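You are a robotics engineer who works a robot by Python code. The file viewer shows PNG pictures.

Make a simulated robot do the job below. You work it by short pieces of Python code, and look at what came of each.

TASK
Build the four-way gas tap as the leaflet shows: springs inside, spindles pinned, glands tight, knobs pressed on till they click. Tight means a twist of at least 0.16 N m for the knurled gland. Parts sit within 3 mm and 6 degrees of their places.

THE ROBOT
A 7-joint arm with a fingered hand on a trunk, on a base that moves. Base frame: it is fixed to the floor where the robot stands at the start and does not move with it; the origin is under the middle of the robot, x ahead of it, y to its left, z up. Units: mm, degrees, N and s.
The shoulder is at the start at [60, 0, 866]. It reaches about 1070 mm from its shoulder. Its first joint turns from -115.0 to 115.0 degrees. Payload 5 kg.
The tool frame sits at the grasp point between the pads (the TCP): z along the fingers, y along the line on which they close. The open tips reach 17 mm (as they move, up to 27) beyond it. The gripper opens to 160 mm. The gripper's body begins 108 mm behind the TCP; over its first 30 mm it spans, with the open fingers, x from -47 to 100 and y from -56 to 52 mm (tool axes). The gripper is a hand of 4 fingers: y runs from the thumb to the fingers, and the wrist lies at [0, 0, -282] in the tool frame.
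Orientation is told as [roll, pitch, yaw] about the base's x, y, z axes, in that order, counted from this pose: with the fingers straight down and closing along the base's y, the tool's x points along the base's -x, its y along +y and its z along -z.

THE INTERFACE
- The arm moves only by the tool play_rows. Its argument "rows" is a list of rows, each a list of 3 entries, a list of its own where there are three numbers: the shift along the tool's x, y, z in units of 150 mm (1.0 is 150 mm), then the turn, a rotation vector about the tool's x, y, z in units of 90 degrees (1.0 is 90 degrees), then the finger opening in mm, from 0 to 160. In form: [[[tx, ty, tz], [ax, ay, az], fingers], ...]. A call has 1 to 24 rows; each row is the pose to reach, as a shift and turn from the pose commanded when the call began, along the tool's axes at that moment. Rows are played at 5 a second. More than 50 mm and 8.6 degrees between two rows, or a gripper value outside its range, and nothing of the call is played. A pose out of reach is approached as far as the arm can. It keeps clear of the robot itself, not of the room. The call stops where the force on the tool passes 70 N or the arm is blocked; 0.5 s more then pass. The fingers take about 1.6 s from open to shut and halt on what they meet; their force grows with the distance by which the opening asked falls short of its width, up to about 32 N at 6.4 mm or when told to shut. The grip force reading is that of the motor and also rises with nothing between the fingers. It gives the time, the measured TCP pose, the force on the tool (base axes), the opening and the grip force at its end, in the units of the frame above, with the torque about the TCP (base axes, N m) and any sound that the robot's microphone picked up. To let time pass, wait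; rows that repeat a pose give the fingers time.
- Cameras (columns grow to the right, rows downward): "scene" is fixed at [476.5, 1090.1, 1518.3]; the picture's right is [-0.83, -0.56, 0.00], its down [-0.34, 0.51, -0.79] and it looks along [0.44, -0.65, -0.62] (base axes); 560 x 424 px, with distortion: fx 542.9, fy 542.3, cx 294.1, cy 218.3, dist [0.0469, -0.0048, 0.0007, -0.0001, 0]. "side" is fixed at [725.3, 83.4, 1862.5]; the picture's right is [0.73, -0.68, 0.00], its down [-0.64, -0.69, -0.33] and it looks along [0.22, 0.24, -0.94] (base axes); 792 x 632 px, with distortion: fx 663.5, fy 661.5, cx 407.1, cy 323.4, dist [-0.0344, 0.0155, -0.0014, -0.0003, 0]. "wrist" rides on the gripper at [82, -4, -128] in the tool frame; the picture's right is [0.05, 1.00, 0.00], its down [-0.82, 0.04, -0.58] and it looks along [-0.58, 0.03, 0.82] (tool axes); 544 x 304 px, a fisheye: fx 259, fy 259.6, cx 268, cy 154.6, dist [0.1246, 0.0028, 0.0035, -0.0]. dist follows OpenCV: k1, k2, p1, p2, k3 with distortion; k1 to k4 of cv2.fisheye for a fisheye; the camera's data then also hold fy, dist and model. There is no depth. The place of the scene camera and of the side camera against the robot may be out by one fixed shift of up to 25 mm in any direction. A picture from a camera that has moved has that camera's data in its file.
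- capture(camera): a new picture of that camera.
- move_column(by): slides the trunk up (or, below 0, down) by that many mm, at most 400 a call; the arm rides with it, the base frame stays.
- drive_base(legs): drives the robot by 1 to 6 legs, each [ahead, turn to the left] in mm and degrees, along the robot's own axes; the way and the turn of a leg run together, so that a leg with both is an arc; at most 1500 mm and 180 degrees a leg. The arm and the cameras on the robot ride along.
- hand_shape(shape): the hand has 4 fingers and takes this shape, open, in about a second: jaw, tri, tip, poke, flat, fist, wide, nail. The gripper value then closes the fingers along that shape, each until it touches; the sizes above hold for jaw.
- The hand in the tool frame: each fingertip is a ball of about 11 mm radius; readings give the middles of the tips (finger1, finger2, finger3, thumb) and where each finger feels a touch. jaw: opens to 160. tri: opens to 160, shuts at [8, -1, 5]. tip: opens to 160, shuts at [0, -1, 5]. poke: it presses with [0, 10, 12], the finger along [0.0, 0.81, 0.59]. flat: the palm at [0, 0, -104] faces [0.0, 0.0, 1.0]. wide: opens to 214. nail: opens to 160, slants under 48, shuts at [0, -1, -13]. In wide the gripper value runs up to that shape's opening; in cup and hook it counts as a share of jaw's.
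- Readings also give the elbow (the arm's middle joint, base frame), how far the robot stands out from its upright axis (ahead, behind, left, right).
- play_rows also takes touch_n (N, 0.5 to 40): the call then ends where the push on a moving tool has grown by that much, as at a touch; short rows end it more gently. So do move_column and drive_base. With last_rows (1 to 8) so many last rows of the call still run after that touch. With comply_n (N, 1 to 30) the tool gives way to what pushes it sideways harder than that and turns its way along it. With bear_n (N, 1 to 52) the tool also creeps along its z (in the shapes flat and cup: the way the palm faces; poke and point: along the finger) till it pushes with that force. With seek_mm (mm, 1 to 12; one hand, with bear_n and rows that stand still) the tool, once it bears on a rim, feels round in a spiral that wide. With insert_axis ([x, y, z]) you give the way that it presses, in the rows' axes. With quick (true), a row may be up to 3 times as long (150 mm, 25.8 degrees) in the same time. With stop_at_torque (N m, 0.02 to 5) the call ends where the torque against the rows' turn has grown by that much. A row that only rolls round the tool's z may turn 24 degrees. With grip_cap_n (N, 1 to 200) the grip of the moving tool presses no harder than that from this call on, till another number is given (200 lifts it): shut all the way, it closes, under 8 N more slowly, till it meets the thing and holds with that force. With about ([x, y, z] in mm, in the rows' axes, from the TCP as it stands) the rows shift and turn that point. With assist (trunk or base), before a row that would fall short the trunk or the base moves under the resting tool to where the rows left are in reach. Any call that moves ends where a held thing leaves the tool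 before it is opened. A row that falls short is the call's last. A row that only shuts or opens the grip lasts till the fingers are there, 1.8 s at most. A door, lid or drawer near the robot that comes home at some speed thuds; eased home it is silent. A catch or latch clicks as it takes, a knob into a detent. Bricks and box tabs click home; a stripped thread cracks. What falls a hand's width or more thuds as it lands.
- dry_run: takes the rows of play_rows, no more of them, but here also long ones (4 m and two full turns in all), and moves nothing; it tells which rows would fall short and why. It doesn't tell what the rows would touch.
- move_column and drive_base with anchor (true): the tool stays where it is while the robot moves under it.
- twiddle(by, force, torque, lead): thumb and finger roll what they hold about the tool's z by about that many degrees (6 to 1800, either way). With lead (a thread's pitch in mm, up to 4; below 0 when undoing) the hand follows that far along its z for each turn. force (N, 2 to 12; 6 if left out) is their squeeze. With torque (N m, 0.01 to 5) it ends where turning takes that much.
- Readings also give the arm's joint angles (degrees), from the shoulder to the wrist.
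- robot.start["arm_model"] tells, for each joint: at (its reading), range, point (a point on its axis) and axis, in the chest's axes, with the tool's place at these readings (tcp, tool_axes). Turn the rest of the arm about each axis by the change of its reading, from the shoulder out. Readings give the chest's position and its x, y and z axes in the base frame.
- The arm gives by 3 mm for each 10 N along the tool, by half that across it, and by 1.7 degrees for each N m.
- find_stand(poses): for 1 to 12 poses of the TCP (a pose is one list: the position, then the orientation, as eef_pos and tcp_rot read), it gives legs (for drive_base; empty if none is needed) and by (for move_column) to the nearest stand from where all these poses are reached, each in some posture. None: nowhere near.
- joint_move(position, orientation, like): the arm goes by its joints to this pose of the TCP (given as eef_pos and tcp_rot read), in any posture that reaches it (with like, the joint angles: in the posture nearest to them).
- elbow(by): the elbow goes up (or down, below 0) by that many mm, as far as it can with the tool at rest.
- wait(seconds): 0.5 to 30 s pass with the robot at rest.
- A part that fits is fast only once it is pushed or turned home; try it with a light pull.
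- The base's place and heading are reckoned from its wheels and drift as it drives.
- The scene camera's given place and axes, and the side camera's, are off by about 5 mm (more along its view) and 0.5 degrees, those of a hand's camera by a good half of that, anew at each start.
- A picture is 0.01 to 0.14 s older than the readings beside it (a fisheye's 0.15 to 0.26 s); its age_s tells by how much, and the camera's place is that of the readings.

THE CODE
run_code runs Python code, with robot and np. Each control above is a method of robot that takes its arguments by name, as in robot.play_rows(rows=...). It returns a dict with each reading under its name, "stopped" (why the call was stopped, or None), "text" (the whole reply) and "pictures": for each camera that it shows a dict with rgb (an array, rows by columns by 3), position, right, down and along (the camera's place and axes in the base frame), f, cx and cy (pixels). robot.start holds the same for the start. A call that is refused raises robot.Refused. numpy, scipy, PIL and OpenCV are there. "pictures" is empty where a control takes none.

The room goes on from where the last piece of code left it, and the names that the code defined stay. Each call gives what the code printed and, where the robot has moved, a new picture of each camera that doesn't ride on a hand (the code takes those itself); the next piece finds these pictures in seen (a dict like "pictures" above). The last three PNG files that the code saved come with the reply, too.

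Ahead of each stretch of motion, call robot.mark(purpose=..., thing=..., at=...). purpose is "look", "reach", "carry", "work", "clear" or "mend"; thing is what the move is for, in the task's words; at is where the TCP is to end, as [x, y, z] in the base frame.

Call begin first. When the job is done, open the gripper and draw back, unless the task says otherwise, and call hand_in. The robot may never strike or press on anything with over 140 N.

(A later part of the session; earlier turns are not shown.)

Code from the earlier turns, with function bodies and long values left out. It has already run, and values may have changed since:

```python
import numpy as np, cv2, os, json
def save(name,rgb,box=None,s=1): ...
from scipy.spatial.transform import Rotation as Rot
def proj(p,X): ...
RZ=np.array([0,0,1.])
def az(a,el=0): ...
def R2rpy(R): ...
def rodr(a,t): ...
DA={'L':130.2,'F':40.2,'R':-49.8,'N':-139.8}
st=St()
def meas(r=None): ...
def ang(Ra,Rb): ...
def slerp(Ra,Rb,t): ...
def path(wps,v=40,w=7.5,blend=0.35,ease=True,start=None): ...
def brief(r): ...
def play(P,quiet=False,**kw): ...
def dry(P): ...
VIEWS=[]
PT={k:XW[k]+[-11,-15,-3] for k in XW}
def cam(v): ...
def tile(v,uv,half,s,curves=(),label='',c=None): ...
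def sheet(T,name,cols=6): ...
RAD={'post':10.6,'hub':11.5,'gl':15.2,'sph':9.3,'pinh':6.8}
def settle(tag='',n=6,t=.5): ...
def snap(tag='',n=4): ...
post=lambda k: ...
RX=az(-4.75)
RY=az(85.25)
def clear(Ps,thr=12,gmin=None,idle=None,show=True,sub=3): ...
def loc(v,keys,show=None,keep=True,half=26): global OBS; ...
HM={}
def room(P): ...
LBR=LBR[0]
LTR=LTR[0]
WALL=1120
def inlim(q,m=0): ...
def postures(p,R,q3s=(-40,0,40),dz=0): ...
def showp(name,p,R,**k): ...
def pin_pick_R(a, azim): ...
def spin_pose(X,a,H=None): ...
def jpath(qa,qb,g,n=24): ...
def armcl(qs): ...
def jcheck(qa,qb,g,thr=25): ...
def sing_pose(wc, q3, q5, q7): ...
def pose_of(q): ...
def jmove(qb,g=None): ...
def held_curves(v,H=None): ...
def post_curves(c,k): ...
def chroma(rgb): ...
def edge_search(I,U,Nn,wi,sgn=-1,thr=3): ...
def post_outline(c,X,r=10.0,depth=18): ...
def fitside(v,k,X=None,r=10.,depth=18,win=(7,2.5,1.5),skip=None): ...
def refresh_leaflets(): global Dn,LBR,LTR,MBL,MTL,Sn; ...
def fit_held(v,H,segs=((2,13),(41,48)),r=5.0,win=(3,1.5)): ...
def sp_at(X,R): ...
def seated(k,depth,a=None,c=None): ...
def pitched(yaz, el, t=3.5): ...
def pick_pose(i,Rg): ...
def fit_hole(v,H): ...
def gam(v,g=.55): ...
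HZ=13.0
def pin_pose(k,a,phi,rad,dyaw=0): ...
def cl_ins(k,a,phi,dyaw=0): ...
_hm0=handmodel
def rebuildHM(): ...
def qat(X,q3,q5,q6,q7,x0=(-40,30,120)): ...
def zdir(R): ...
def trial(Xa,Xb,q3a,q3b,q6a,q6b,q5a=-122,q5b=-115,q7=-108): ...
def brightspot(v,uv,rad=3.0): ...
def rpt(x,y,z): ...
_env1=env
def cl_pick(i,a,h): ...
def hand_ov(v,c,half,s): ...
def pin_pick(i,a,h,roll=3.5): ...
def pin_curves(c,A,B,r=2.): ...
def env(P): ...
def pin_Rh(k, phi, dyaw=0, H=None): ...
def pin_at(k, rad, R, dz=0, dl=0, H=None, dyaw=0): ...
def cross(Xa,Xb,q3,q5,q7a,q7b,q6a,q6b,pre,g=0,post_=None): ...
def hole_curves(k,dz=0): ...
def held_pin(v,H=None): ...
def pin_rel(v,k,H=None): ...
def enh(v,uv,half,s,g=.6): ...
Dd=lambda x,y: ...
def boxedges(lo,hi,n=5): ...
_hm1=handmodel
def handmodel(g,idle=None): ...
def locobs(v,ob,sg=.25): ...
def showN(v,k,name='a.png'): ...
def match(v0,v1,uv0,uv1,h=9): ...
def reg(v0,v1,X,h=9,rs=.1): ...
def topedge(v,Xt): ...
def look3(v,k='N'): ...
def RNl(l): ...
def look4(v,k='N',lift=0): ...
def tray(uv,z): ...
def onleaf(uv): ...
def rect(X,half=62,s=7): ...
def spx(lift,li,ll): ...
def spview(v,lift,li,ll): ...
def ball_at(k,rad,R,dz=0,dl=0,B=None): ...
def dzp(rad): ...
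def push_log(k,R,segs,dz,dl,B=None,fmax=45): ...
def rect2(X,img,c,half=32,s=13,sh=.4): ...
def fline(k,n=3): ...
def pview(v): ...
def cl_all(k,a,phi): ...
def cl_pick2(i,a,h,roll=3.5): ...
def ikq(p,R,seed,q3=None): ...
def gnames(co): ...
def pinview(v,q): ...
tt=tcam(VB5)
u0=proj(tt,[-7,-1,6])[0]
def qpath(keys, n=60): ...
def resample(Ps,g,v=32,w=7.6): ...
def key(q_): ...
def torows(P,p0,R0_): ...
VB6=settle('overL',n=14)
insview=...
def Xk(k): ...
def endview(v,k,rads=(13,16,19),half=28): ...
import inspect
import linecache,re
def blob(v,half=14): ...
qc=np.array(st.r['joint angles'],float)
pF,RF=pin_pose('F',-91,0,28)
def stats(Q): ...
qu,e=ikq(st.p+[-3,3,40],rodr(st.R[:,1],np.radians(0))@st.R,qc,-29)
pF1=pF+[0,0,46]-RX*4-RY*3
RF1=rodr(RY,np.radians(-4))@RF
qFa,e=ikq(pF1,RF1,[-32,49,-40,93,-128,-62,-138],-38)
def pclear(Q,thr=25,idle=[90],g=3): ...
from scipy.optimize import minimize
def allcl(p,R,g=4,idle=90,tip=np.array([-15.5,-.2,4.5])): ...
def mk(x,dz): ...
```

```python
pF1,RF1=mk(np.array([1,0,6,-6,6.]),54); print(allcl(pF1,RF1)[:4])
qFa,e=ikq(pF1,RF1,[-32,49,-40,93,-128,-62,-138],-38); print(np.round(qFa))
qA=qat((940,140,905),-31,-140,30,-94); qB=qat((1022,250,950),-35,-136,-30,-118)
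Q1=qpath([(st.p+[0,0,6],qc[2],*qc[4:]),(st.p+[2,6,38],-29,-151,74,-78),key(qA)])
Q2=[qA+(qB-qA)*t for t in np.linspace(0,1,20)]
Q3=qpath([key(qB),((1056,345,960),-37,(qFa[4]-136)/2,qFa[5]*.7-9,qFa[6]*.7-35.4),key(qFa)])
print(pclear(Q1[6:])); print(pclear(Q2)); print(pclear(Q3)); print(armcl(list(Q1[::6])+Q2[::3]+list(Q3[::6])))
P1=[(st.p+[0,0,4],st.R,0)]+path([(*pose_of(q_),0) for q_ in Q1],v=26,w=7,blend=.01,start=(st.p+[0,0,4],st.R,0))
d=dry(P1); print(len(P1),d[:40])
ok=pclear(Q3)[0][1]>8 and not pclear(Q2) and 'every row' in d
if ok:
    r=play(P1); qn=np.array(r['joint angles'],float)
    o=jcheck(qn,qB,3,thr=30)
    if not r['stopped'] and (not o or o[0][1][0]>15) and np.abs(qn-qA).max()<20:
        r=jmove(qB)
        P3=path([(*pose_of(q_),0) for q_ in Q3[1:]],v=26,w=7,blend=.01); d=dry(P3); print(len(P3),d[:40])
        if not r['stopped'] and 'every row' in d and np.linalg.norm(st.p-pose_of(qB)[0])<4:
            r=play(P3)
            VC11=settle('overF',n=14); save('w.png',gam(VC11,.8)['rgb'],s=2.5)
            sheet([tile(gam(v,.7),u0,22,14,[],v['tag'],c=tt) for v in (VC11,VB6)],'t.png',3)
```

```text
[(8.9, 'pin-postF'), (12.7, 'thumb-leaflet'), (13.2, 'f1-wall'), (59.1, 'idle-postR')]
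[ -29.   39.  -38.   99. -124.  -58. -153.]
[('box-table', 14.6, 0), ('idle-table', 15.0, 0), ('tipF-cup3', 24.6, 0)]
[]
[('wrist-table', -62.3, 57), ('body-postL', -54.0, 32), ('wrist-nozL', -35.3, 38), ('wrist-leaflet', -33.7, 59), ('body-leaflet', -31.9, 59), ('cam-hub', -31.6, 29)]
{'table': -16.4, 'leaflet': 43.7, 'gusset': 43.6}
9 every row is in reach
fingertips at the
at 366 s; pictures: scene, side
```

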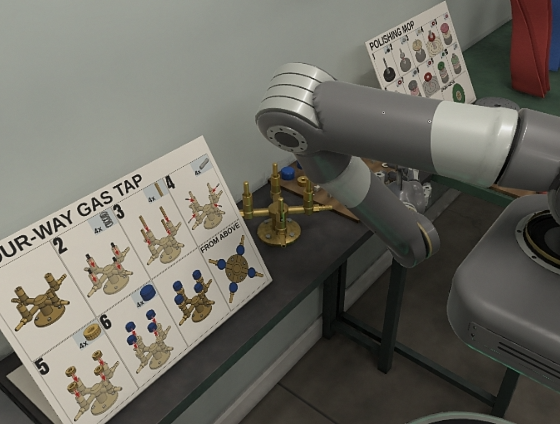

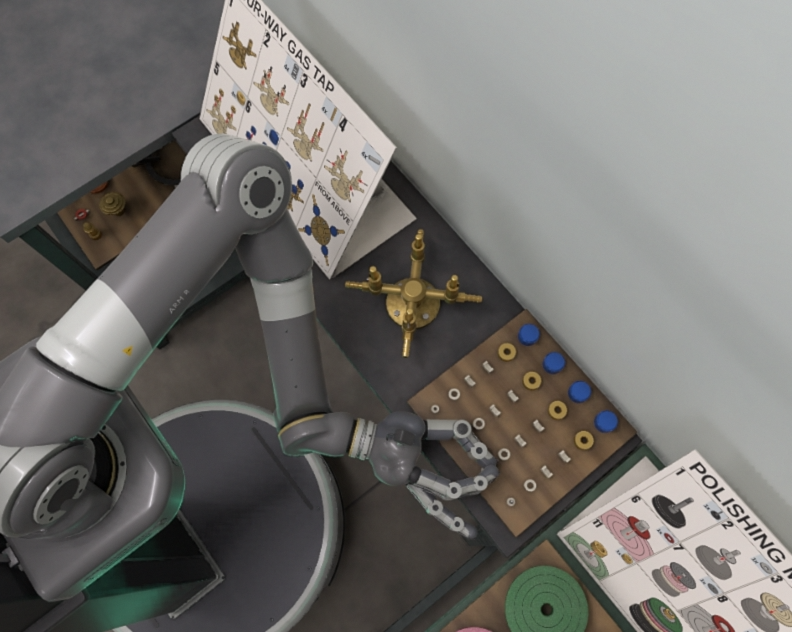

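```python
pB,RB=pose_of(qB)
W3_=[(np.array([1064,368,958.]),slerp(RB,RF1,.8),0),(pF1,RF1,0)]
P3=path(W3_,v=26,w=7,blend=.4,start=(pB,RB,0))
sp,sR=st.p,st.R; st.p,st.R=pB,RB; o3=clear(P3,thr=25,gmin=3,idle=[90]); st.p,st.R=sp,sR
qq=qB.copy(); QQ=[]
for p_,R_,g_ in P3: qq,e=ikq(p_,R_,qq,-36); QQ.append(qq)
print(np.round(QQ[::2]).astype(int),armcl(QQ),len(P3))
if o3[0][1][0]>8:
    r=play(P1); qn=np.array(r['joint angles'],float)
    o=jcheck(qn,qB,3,thr=30)
    if not r['stopped'] and (not o or o[0][1][0]>15) and np.abs(qn-qA).max()<20:
        r=jmove(qB)
        P3=path(W3_,v=26,w=7,blend=.4); d=dry(P3); print(len(P3),d[:40])
        if not r['stopped'] and 'every row' in d and np.linalg.norm(st.p-pB)<4:
            r=play(P3)
            VC11=settle('overF',n=14); save('w.png',gam(VC11,.8)['rgb'],s=2.5)
            sheet([tile(gam(v,.7),u0,22,14,[],v['tag'],c=tt) for v in (VC11,VB6)],'t.png',3)
```

```text
clear: tipT-postF 11.6@8, thumb-leaflet 12.8@9, f1-wall 13.2@9, tipF-postF 16.5@8, idle-wall 18.4@9, tipT-postR 19.9@2, tipF-postR 20.4@3
[[ -19   26  -36  116 -134  -32 -121]
 [ -21   27  -36  113 -132  -38 -130]
 [ -24   29  -36  109 -131  -45 -137]
 [ -26   32  -36  104 -129  -52 -144]
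 [ -27   37  -36  100 -126  -56 -151]] {} 10
[resync] [0.15 1.23 0.11]
clock: 368.2 | eef_pos: [940.2, 141.2, 905.1] | tcp_rot: [-4.0, 47.8, 116.9] | force: [-0.1, 0.1, 0.3] | moment: [-0.03, 0.03, -0.02] | grip_width: 0.1 | finger_force: 7.3 | fingertips: [[29.9, 6.4, 3.7], [-0.3, 11.1, 6.8], [-29.7, 95.3, 3.9], [0.0, -11.1, 3.8]] | touch: [-, [-0.1, 3.4, 4.0], -, [0.1, -1.5, 4.2]] | joint angles: [-19.0, 31.7, -30.5, 136.7, -139.2, 30.5, -95.1] | joints allow a turn about the tool's z of: [350.0, -110.0]
clear: thumb-postR 29.2@17
dev 25 sink 4 len 146 arm {} [[973.0, 169.0, 901.0], [998.0, 198.0, 907.0], [1015.0, 225.0, 923.0]]
jmove err [-0.8  -0.69 -0.42] 0.24
clock: 374.0 | eef_pos: [1020.5, 249.5, 947.2] | tcp_rot: [-0.1, 0.2, 0.1] | force: [0.8, 0.5, 0.5] | moment: [0.04, -0.01, -0.01] | grip_width: 0.1 | finger_force: 7.4 | fingertips: [[29.9, 6.4, 3.7], [-0.3, 11.1, 6.8], [-29.9, 93.7, 4.2], [0.0, -11.1, 3.8]] | touch: [-, [0.0, 3.3, 4.3], -, [-0.4, -1.0, 3.9]] | joint angles: [40.9, 37.7, 39.7, 98.2, -46.1, 64.3, -101.8]
10 every row is in reach
fingertips at the 
[resync] [ -71.79 -311.42   -5.93]
clock: 376.4 | eef_pos: [1004.0, 90.5, 924.3] | tcp_rot: [-16.5, -0.3, 56.0] | force: [0.2, -0.6, 0.4] | moment: [0.0, 0.0, 0.02] | grip_width: 0.1 | finger_force: 7.7 | fingertips: [[29.9, 6.4, 3.7], [-0.3, 11.1, 6.8], [-29.9, 93.7, 4.2], [0.0, -11.1, 3.8]] | touch: [-, [0.8, 3.1, 4.3], -, [-0.5, -1.0, 4.2]] | joint angles: [60.7, 39.1, 44.6, 105.7, -60.0, 42.3, -149.9] | joints allow a turn about the tool's z of: [360.0, -20.0]
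at 377 s; pictures: scene, side, w.png, t.png
```

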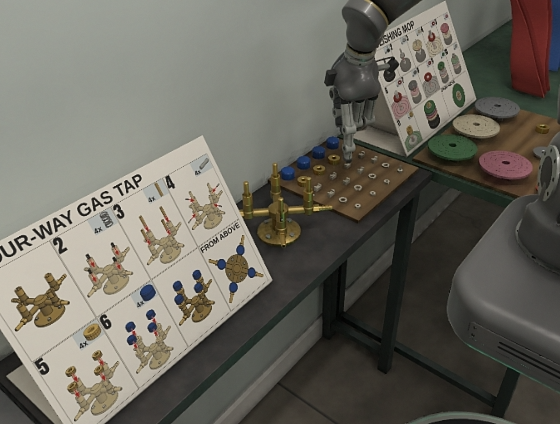

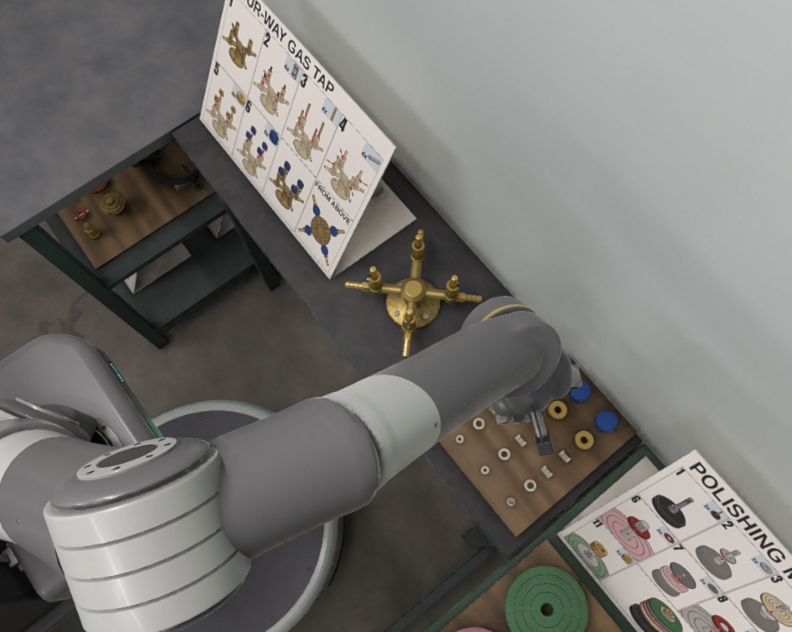

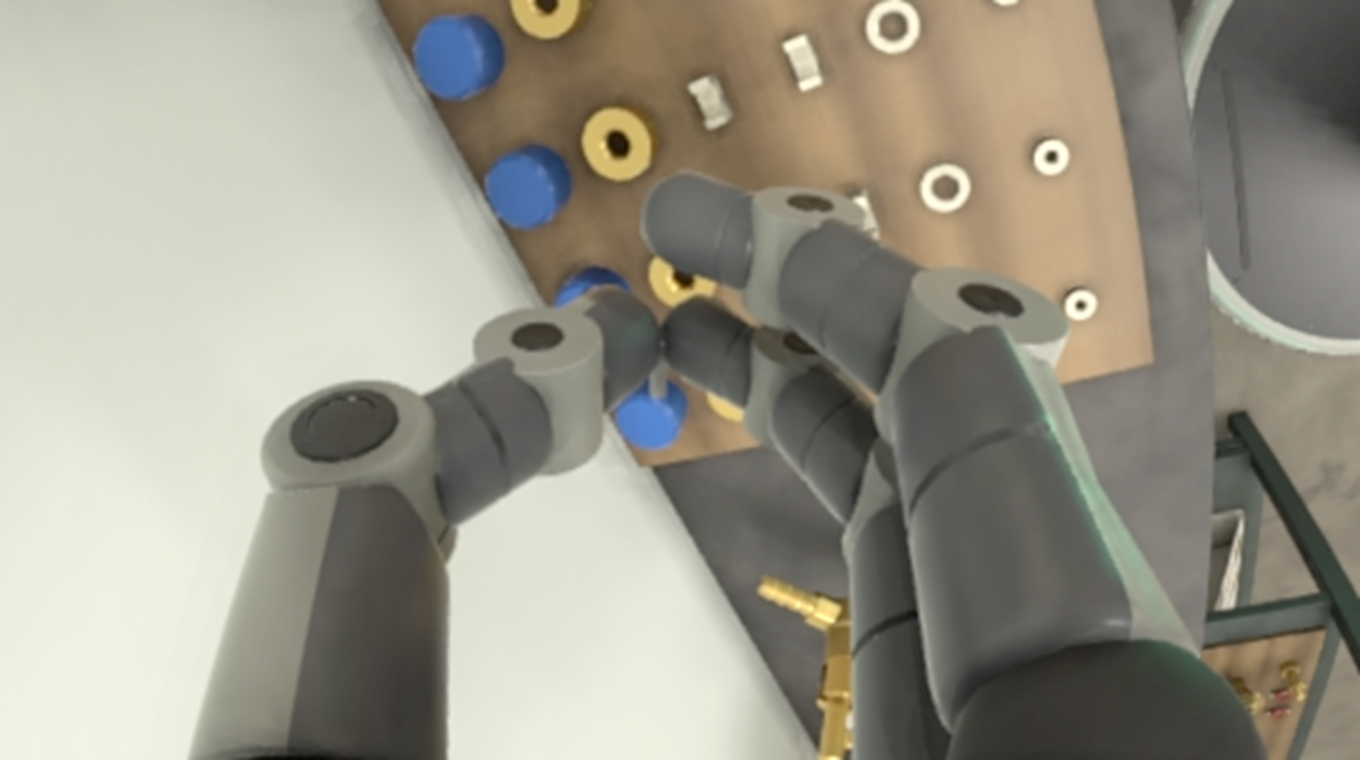

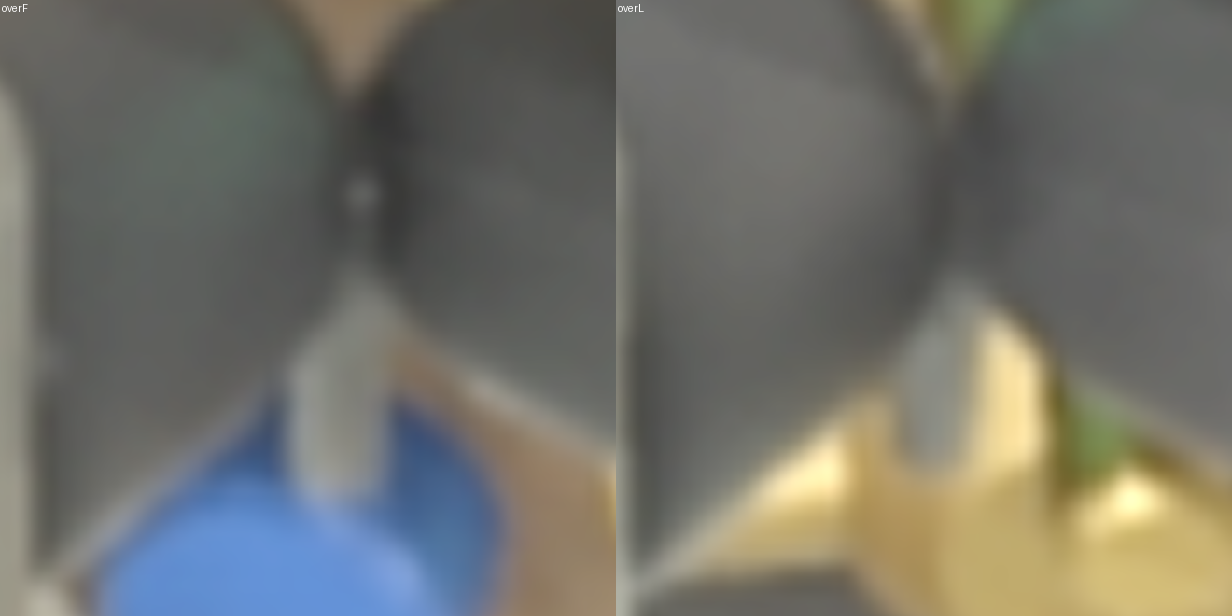

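```python
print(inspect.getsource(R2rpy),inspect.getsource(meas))
import types,builtins
def used_globals():
    U={}
    def walk(co,fn):
        import dis
        for ins in dis.get_instructions(co):
            if ins.opname=='LOAD_GLOBAL': U.setdefault(ins.argval,set()).add(fn)
        for c in co.co_consts:
            if isinstance(c,types.CodeType): walk(c,fn)
    for n,f_ in list(globals().items()):
        if isinstance(f_,types.FunctionType) and f_.__globals__ is globals(): walk(f_.__code__,n)
    return {k:v for k,v in U.items() if k in globals() and not callable(globals()[k]) and not isinstance(globals()[k],types.ModuleType)}
for k_,v_ in sorted(used_globals().items()): print(k_,sorted(v_)[:6],end='; ')
allk=sorted([k for k in linecache.cache if re.match(r'.*code\d+',k)],key=lambda s:int(re.findall(r'\d+',s)[-1]))
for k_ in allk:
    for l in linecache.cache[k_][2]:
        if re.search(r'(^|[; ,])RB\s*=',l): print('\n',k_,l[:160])
```

```text
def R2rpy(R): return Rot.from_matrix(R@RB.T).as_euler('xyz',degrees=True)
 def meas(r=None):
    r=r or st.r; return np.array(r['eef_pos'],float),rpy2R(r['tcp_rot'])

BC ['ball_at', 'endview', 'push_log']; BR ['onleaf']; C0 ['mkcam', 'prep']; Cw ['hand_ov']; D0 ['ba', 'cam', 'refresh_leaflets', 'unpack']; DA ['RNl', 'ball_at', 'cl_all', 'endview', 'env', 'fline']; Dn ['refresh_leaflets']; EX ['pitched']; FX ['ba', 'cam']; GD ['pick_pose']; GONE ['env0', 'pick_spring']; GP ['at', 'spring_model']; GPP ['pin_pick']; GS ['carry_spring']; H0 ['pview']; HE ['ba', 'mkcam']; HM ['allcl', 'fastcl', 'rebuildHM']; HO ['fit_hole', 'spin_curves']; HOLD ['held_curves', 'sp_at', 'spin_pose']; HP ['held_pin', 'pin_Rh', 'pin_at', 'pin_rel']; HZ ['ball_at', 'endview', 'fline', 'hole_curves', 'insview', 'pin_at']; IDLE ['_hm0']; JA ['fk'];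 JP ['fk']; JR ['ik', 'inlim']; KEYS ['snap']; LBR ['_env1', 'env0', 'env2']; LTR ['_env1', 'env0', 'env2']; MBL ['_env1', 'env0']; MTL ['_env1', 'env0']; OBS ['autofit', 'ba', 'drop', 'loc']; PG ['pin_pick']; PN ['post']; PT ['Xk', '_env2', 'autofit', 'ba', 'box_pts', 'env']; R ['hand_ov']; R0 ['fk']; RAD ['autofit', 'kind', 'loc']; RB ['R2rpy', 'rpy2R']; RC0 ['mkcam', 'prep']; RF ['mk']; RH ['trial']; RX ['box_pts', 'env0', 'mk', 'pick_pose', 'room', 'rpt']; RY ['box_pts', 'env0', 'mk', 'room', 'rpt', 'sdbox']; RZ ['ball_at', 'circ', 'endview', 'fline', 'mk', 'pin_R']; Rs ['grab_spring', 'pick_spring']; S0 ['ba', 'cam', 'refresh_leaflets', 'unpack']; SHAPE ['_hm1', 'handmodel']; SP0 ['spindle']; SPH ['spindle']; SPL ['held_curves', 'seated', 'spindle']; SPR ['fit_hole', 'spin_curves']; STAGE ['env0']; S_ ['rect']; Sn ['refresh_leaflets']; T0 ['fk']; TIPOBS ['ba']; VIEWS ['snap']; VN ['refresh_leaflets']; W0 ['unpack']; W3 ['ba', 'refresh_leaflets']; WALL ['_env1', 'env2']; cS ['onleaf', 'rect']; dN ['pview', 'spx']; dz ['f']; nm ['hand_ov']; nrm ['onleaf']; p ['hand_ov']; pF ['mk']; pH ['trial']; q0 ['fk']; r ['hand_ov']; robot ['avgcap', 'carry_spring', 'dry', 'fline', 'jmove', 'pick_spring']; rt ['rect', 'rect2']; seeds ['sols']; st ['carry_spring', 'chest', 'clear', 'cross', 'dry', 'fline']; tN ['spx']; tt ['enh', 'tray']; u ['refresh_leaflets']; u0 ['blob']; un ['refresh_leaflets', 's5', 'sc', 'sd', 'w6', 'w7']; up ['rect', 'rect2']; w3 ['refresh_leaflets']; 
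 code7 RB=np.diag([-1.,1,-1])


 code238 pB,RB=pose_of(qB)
at 377 s; pictures: none, as the robot has not moved
```

```python
RB=np.diag([-1.,1,-1])
import copy
_PROT={k_:copy.deepcopy(globals()[k_]) for k_ in 'RB RX RY RZ R0 T0 JA JP JR q0 HE C0 RC0 GP GPP PG HZ DA LBR LTR MBL MTL S0 D0 W0 W3 PN RAD KEYS'.split()}
def guard():
    for k_,v_ in _PROT.items():
        w_=globals()[k_]
        same=(repr(w_)==repr(v_))
        assert same,f'constant {k_} was overwritten'
_play0,_jmove0=play,jmove
def play(P,quiet=False,**kw):
    guard(); pm,Rm=meas()
    assert np.linalg.norm(pm-st.p)<12 and ang(Rm,st.R)<6,'state out of sync'
    return _play0(P,quiet,**kw)
def jmove(qb,g=None):
    guard(); return _jmove0(qb,g)
st.p,st.R=meas(); qc=np.array(st.r['joint angles'],float); pp,RR=pose_of(qc); print(st.p,pp,ang(RR,st.R))
VC11['tcp'],VC11['R']=meas(); VC11['cmd']=(st.p.copy(),st.R.copy()); print(VC11['pm'],ang(VC11['Rm'],st.R))
pp,RR=loc(VC11,['gl3','gl4','sph3','sph2','pinh2','pinh1'],'l.png',keep=False)
def xaz(R): return np.degrees(np.arctan2(R[1,0],R[0,0]))%360
print(xaz(st.R),xaz(RF1),zdir(st.R))
HP={'tip':np.array([-15.6,0.2,4.4]),'dir':np.array([-1,-.03,0.])}
A_=HP['tip']; B_=A_-HP['dir']*16.6
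H2={'tip':np.array([-15.4,-.2,6.8]),'dir':np.array([-.99,-.015,.14])}
sheet([tile(gam(VC11,.7),u0,22,14,pin_curves(tt,A_,B_),c=tt),tile(gam(VB6,.7),u0,22,14,pin_curves(tt,H2['tip'],H2['tip']-H2['dir']*16.6),c=tt)],'t.png',2)
```

```text
[1003.8   90.3  924.2] [1005.07   89.49  925.13] 0.09510458907364273
[968.24  78.92 912.  ] 84.41182911126235
loc overF dv [ 1.01 -2.31  5.55 -0.03 -0.02  0.16] true-cmd [-34.55 -13.68  -6.66] [-29.42   2.14  79.25] res [-0.04 -0.18 -2.    0.    2.79  1.3   0.02 -0.11  0.36 -0.04 -0.19  0.02] [('gl3', np.float64(14.48), 7), ('gl4', np.float64(14.22), 7), ('sph3', np.float64(9.01), 9), ('sph2', np.float64(9.86), 14), ('pinh2', np.float64(6.25), 0), ('pinh1', np.float64(6.25), 0)]
235.89999999999998 46.13980385506352 [147.  73.]
at 377 s; pictures: l.png, t.png
```

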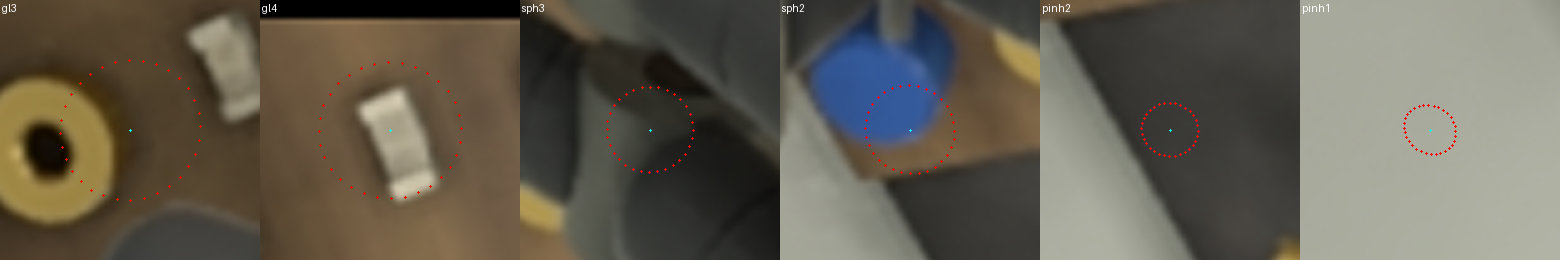

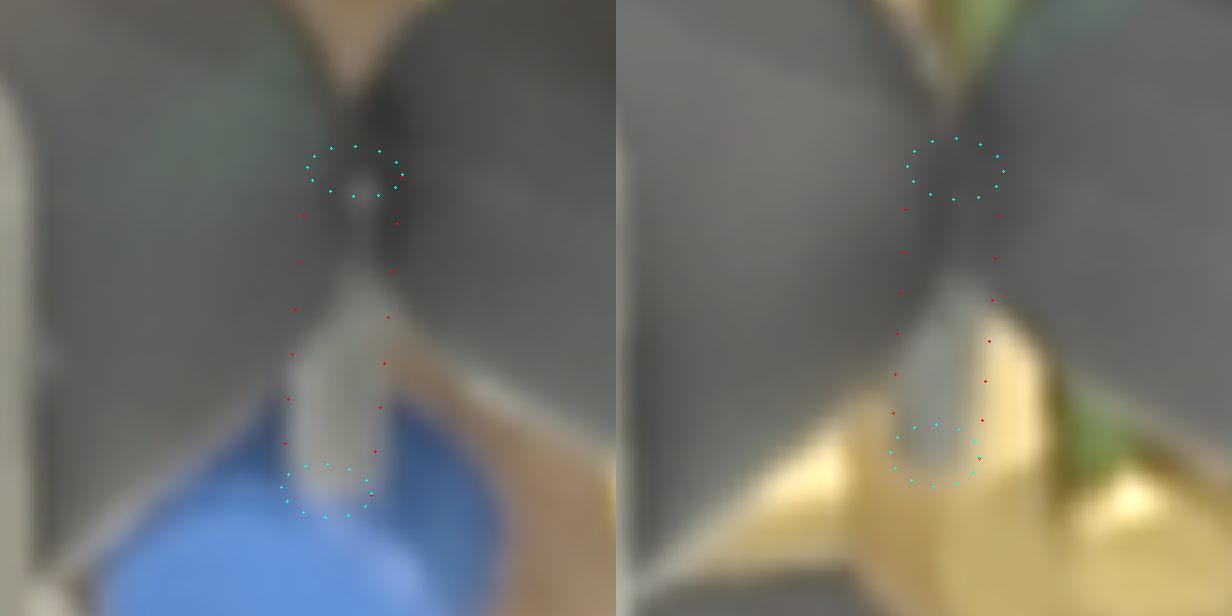

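```python
VIEWS.pop()
VC11=snap('detour',n=16)
pp,RR=loc(VC11,['gl3','gl4','sph3','sph2','pinh2','pinh1'],'l.png',keep=False)
HP={'tip':np.array([-15.5,0.65,4.7]),'dir':np.array([-1,-.01,0.01])}
A_=HP['tip']; B_=A_-HP['dir']*16.6
sheet([tile(gam(VC11,.7),u0,22,14,pin_curves(tt,A_,B_),c=tt),tile(gam(VC11,.7),u0,22,14,[],c=tt)],'t.png',2)
def Rxy(xa,lean=0,laz=180):
    Rv=np.stack([az(xa),az(xa-90),-RZ],1); return rodr(np.cross(RZ,az(laz)),np.radians(lean))@Rv
def wq(Ps,seed,q3):
    qq=np.array(seed,float); QQ=[]
    for i,(p_,R_,g_) in enumerate(Ps): qq,e=ikq(p_,R_,qq,np.interp(i,[0,len(Ps)-1],[seed[2],q3])); QQ.append(qq)
    return np.array(QQ)
print(zdir(RF1),pF1,room(pF1[None]))
W=[((1000,170,950),Rxy(185,14,160),0),((1010,270,958),Rxy(125,12,175),0),((1030,350,958),Rxy(72,10,195),0),((1066,388,954),Rxy(50,9,215),0),(pF1,RF1,0)]
P=path(W,v=28,w=8.4,blend=.4); print(len(P),max(ang(a[1],b[1]) for a,b in zip(P,P[1:])))
o=clear(P,thr=30,gmin=3,idle=[90]); QQ=wq(P,qc,30); print(np.round(QQ[::3]).astype(int),armcl(QQ)); print(dry(P))
```

```text
loc detour dv [-0.48 -0.32 -0.13 -0.04  0.   -0.05] true-cmd [ 0.21 -0.24  0.83] [-0.01 -0.03 -0.05] res [ 0.06  0.05 -0.07 -0.08  0.06  0.02 -0.02 -0.05  0.08  0.06 -0.13 -0.05] [('gl3', np.float64(14.53), 48), ('gl4', np.float64(14.36), 22), ('sph3', np.float64(9.13), 40), ('sph2', np.float64(9.13), 48), ('pinh2', np.float64(6.29), 48), ('pinh1', np.float64(6.35), 48)]
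[224.  81.] [1075.79  401.92  930.23] [[1038.82  489.62  930.23]]
25 8.355772956437352
clear: thumb-leaflet 12.8@24, f1-wall 13.2@24, tipT-postF 14.0@24, tipF-postF 17.5@24, idle-wall 18.4@24, idle-postR 24.1@7, cam-wall 26.5@24, thumb-postF 26.7@24, tipF-postR 27.9@16, f1-postF 27.9@20, cam-leaflet 27.9@24, body-wall 28.8@24
[[  60   38   44  106  -59   42 -146]
 [  57   34   43  109  -51   42 -123]
 [  53   31   41  111  -45   41 -100]
 [  48   29   39  112  -40   42  -74]
 [  43   27   37  112  -36   42  -49]
 [  38   27   35  112  -34   43  -23]
 [  32   27   34  110  -31   45    3]
 [  26   31   32  104  -30   49   27]
 [  22   37   30   99  -29   49   40]] {}
every row is in reach
fingertips at the last pose, as now bent (base frame): [[1100.0, 420.0, 934.0], [1084.0, 395.0, 926.0], [1123.0, 316.0, 925.0], [1068.0, 410.0, 929.0]]
at 377 s; pictures: scene, side, l.png, t.png
```

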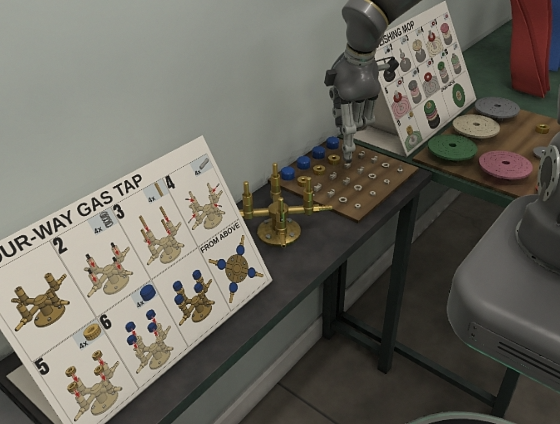

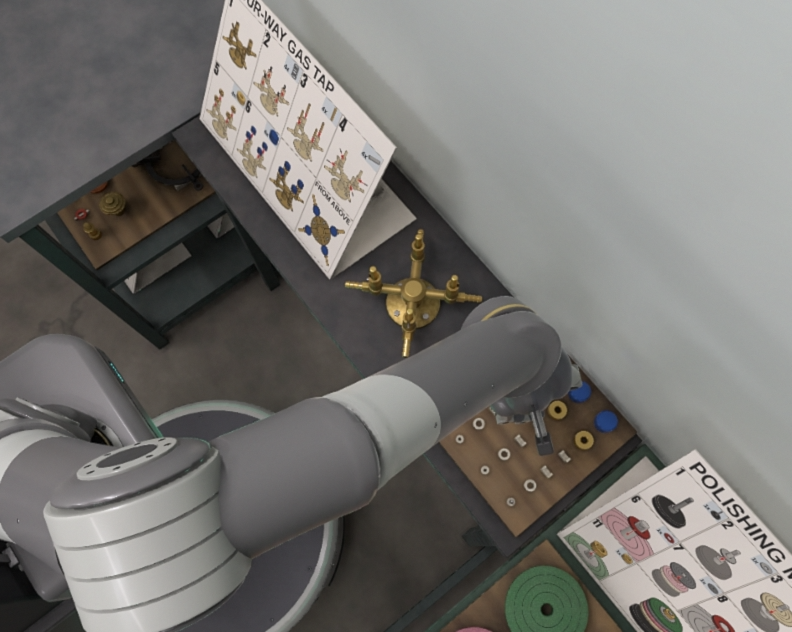

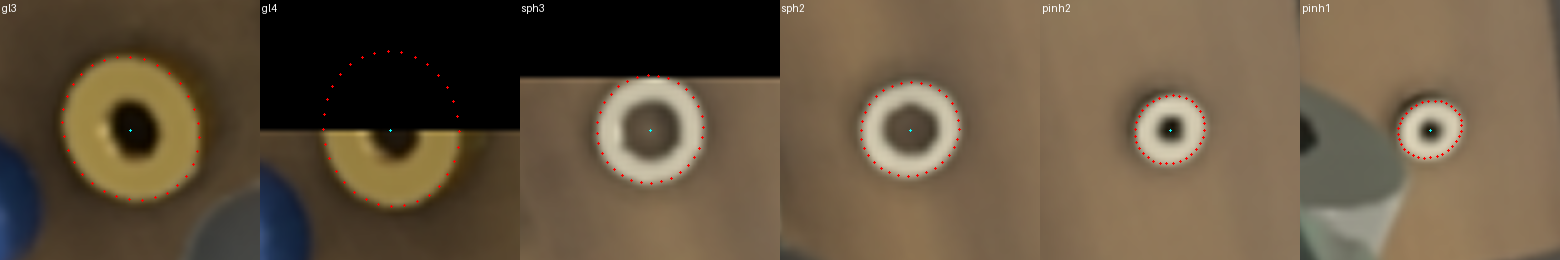

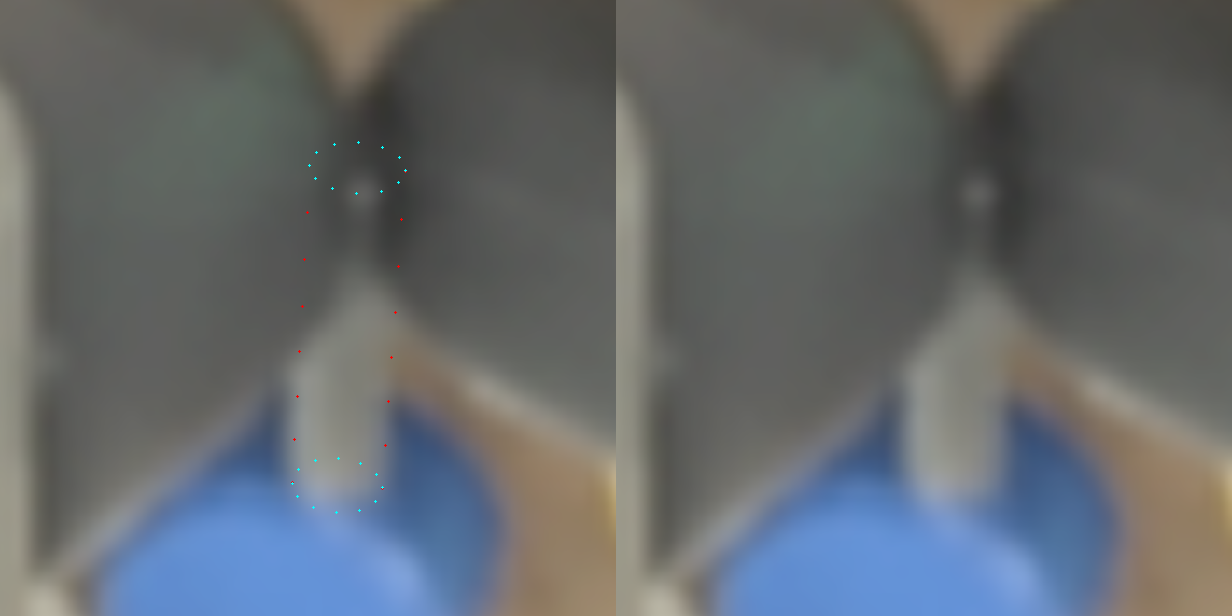

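```python
robot.mark(purpose='carry',thing='pin 3',at=[float(x) for x in post('F')-[0,0,HZ]+az(DA['F'])*28])
P=path(W,v=31,w=8.45,blend=.4); print(len(P),max(ang(a[1],b[1]) for a,b in zip(P,P[1:])))
if len(P)==25 and ang(P[-3][1],P[-1][1])<8.5: P=P[:-2]+P[-1:]
r=play(P)
VC12=settle('overF',n=14); save('w.png',gam(VC12,.8)['rgb'],s=2.5)
A_=HP['tip']; B_=A_-HP['dir']*16.6
c=cam(VC12); u=proj(c,post('F'))[0]
sheet([tile(gam(VC12,.7),u0,22,14,pin_curves(tt,A_,B_),c=tt),tile(gam(VC12,.7),u,38,8,[post_curves(c,'F')]+hole_curves('F'))],'t.png',2)
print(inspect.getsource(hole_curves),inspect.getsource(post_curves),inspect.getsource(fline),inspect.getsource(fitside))
```

```text
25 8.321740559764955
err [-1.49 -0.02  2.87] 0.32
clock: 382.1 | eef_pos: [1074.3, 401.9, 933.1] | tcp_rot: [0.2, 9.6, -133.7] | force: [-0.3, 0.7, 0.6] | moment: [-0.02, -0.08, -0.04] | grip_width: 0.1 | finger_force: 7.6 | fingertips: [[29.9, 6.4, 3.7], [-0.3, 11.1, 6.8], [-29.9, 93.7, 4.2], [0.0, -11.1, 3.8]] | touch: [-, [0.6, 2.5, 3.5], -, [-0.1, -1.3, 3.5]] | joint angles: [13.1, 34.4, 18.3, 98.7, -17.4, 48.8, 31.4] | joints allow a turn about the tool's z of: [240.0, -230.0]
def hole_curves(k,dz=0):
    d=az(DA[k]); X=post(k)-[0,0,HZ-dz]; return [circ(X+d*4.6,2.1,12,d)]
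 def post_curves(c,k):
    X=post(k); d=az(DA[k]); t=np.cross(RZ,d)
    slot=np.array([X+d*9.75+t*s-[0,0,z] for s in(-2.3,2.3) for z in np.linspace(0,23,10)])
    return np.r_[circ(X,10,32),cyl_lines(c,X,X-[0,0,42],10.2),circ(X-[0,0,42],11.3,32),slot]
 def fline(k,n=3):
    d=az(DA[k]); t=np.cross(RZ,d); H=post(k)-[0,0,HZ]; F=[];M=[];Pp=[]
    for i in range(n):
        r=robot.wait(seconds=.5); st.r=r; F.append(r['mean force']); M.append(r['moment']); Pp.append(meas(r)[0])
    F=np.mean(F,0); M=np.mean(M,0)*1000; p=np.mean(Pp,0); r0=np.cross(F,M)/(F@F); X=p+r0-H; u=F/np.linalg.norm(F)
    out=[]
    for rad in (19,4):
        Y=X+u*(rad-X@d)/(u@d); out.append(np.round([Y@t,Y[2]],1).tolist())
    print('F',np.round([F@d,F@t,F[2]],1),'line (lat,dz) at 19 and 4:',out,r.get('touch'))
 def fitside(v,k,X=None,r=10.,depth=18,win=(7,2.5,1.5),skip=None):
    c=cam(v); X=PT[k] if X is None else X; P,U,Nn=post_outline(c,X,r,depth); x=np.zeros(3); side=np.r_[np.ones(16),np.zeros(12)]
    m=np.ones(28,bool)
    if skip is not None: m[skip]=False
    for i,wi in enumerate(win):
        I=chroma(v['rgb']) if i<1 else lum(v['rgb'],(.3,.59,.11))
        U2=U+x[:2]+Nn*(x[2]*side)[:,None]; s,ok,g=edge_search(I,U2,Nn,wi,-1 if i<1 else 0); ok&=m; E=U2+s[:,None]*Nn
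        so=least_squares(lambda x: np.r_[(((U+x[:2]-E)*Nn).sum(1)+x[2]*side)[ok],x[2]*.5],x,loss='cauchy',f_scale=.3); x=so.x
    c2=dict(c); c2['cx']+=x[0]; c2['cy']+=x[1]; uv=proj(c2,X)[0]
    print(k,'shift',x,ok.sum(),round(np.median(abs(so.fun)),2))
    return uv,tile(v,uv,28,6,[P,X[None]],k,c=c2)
at 383 s; pictures: scene, side, w.png, t.png
```

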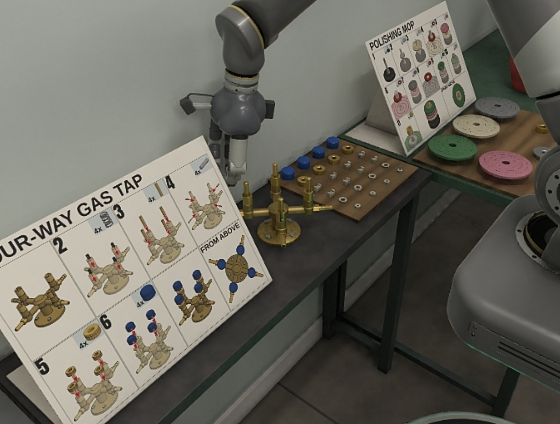

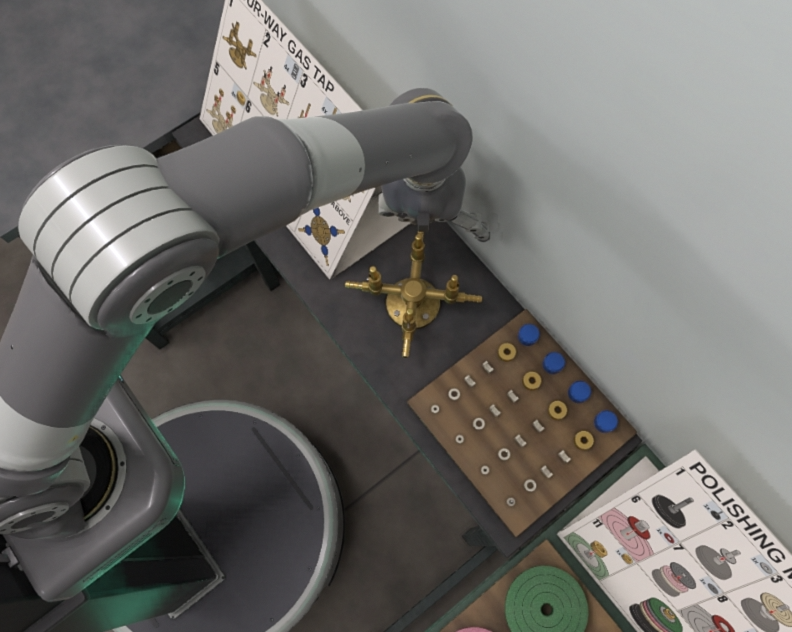

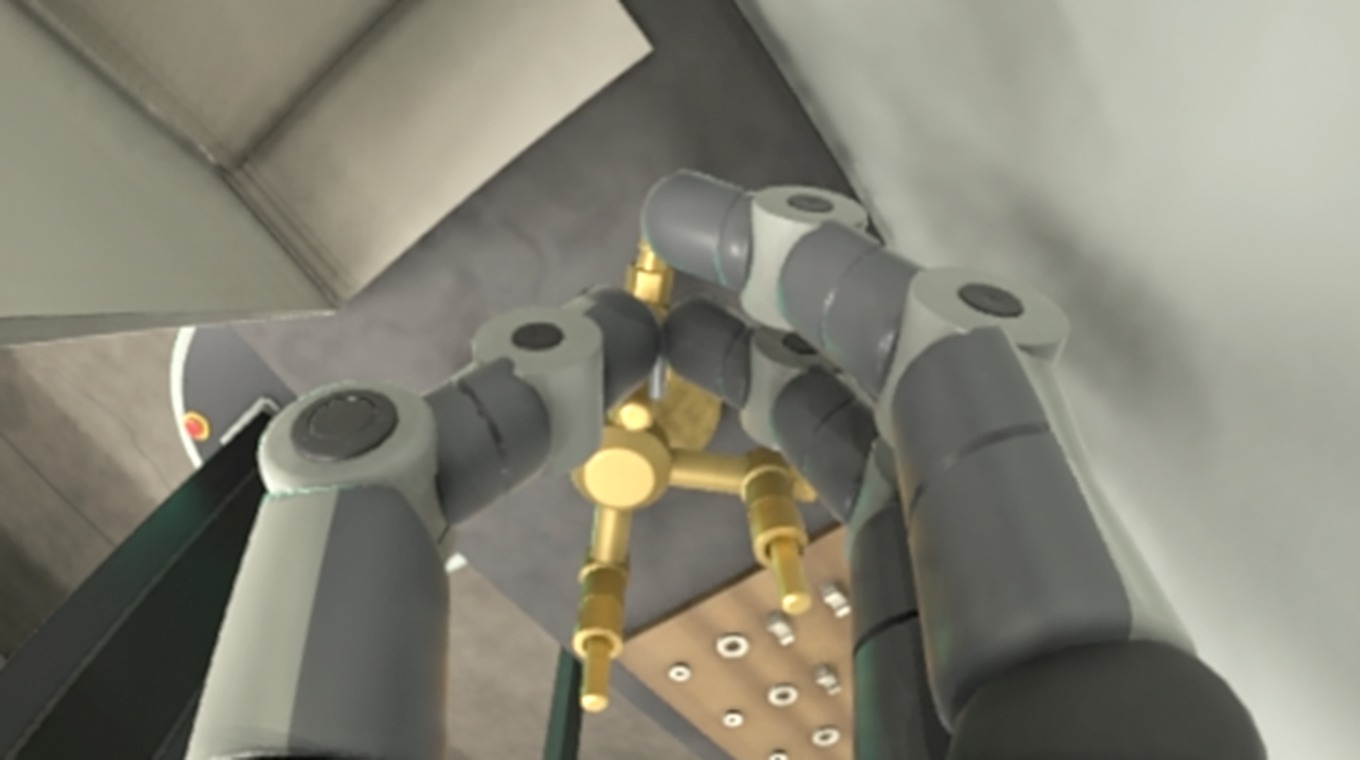

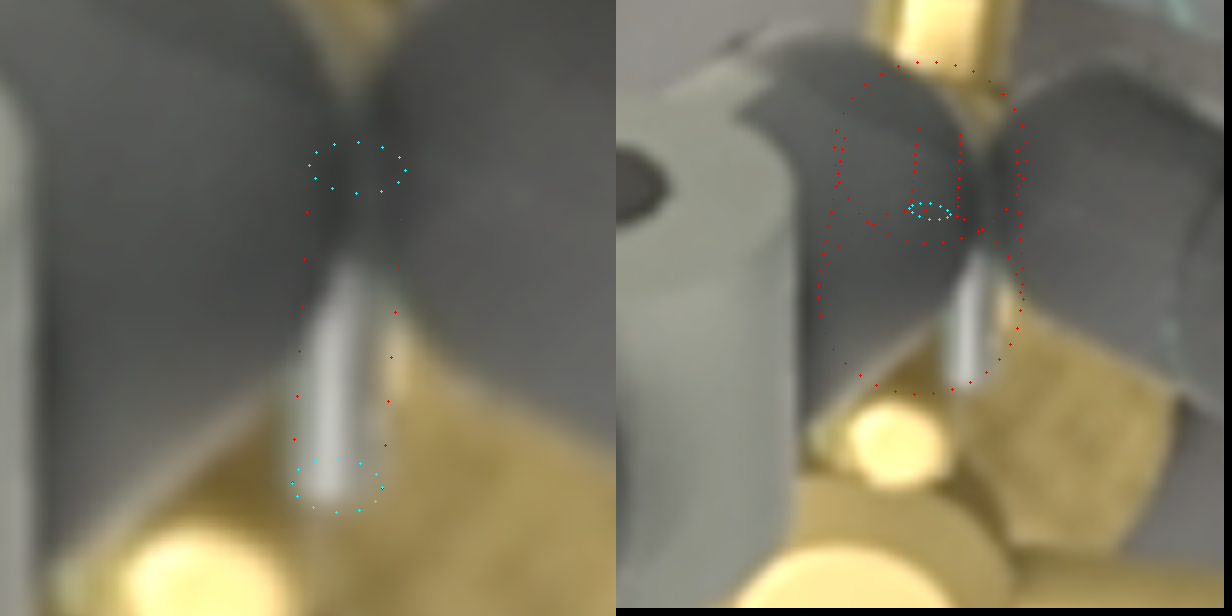

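```python
print(RAD,[k_ for k_ in PT])
pp,RR=loc(VC12,['hub','sph1','pinh1','pinh2','sph2'],'l.png',keep=False)
HP={'tip':np.array([-15.5,0.55,4.7]),'dir':np.array([-1,-.01,0.01])}
for phi in(-4,-2,0,2,4):
    for dy in(0,3):
        R_=pin_Rh('F',phi,dy); print(phi,dy,zdir(R_),allcl(pin_at('F',12.3,R_,dz=.3),R_)[1:4],allcl(pin_at('F',0,R_,dz=.3),R_)[1:5])
```

```text
{'post': 10.0, 'hub': 13.64, 'gl': 14.3, 'sph': 9.1, 'pinh': 6.25} ['postL', 'postFar', 'postR', 'postNear', 'hub', 'knob1', 'knob4', 'gl1', 'gl4', 'sph1', 'sph4', 'pinh1', 'pinh4', 'bc1', 'bc2', 'bc3', 'nozL', 'nozNear', 'pink', 'green', 'red', 'grey', 'cream', 'leafBR', 'leafTR', 'gl2', 'gl3', 'knob2', 'knob3', 'sph2', 'sph3', 'pinh2', 'pinh3']
loc overF dv [ 0.61 -1.2  -0.68  0.07 -0.05 -0.03] true-cmd [-0.32 -1.2   2.11] [ 0.29 -0.12  0.24] res [ 0.1   0.05  0.08  0.02  0.03 -0.04 -0.21 -0.05 -0.04 -0.03] [('hub', np.float64(14.03), 48), ('sph1', np.float64(9.41), 48), ('pinh1', np.float64(6.46), 48), ('pinh2', np.float64(6.41), 48), ('sph2', np.float64(9.48), 48)]
-4 0 [318.  86.] [(0.1, 'pin-postF'), (11.0, 'thumb-leaflet'), (15.8, 'tipF-nozF')] [(7.8, 'cam-wall'), (13.0, 'tipF-nozF'), (13.8, 'thumb-leaflet'), (30.8, 'idle-postR')]
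-4 3 [321.  86.] [(2.9, 'cam-wall'), (10.6, 'thumb-leaflet'), (15.5, 'tipF-nozF')] [(11.6, 'cam-wall'), (12.8, 'tipF-nozF'), (14.5, 'thumb-leaflet'), (34.8, 'idle-postR')]
-2 0 [326.  88.] [(2.5, 'cam-wall'), (9.9, 'thumb-leaflet'), (16.2, 'tipF-nozF')] [(11.2, 'cam-wall'), (12.5, 'thumb-leaflet'), (13.4, 'tipF-nozF'), (30.6, 'idle-postR')]
-2 3 [329.  88.] [(6.4, 'cam-wall'), (9.4, 'thumb-leaflet'), (15.9, 'tipF-nozF')] [(13.1, 'thumb-leaflet'), (13.2, 'tipF-nozF'), (15.2, 'cam-wall'), (34.6, 'idle-postR')]
0 0 [41. 89.] [(5.9, 'cam-wall'), (8.3, 'body-leaflet'), (16.6, 'tipF-nozF')] [(11.2, 'thumb-leaflet'), (13.8, 'tipF-nozF'), (14.6, 'cam-wall'), (30.7, 'idle-postR')]
0 3 [44. 89.] [(7.7, 'body-leaflet'), (10.0, 'cam-wall'), (16.3, 'tipF-nozF')] [(11.9, 'thumb-leaflet'), (13.6, 'tipF-nozF'), (18.7, 'cam-wall'), (34.5, 'idle-postR')]
2 0 [114.  88.] [(4.3, 'body-leaflet'), (9.3, 'cam-wall'), (17.0, 'tipF-nozF')] [(10.0, 'thumb-leaflet'), (14.2, 'tipF-nozF'), (18.0, 'cam-wall'), (30.5, 'idle-postR')]
2 3 [117.  88.] [(3.8, 'body-leaflet'), (11.8, 'f1-wall'), (16.7, 'tipF-nozF')] [(10.7, 'thumb-leaflet'), (14.0, 'tipF-nozF'), (20.5, 'f1-wall'), (34.4, 'idle-postR')]
4 0 [122.  86.] [(0.4, 'body-leaflet'), (12.7, 'cam-wall'), (17.3, 'tipF-nozF')] [(8.8, 'body-leaflet'), (14.6, 'tipF-nozF'), (21.4, 'cam-wall'), (30.5, 'idle-postR')]
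4 3 [125.  86.] [(0.1, 'pin-postF'), (13.3, 'f1-wall'), (17.1, 'tipF-nozF')] [(8.6, 'body-leaflet'), (14.4, 'tipF-nozF'), (22.0, 'f1-wall'), (34.3, 'idle-postR')]
at 383 s; pictures: l.png
```

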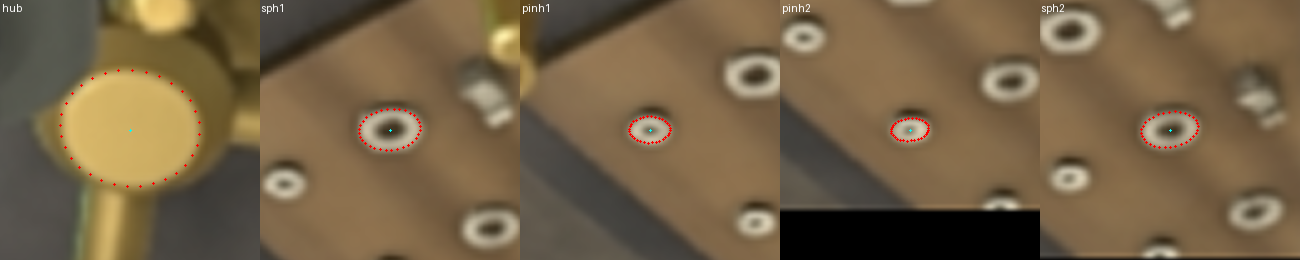

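```python
RFi=pin_Rh('F',0,3); pFh=pin_at('F',12.6,RFi,dz=.3,dl=.3)
W=[(pin_at('F',15,slerp(RF1,RFi,.35),dz=30,dl=0),slerp(RF1,RFi,.35),0),(pin_at('F',14,slerp(RF1,RFi,.8),dz=10),slerp(RF1,RFi,.8),0),(pFh,RFi,0)]
P=path(W,v=9,blend=.4); o=clear(P,thr=14,gmin=3,idle=[90]); d=dry(P); print(len(P),d[:30])
if 'every row' in d and o[0][1][0]>4.5:
    r=play(P,touch_n=5)
    VC13=settle('hovF',n=16); brief(st.r); save('w.png',gam(VC13,.8)['rgb'],s=2.5)
    sheet(insview(VC13,'F'),'t.png',2); print(pin_rel(VC13,'F'))
```

```text
clear: thumb-leaflet 4.3@4, body-leaflet 7.2@7, tipF-postF 9.3@7, tipT-postF 9.8@7, cam-wall 10.0@7, f1-wall 10.4@6
8 every row is in reach
fingerti
at 383 s; pictures: scene, side
```

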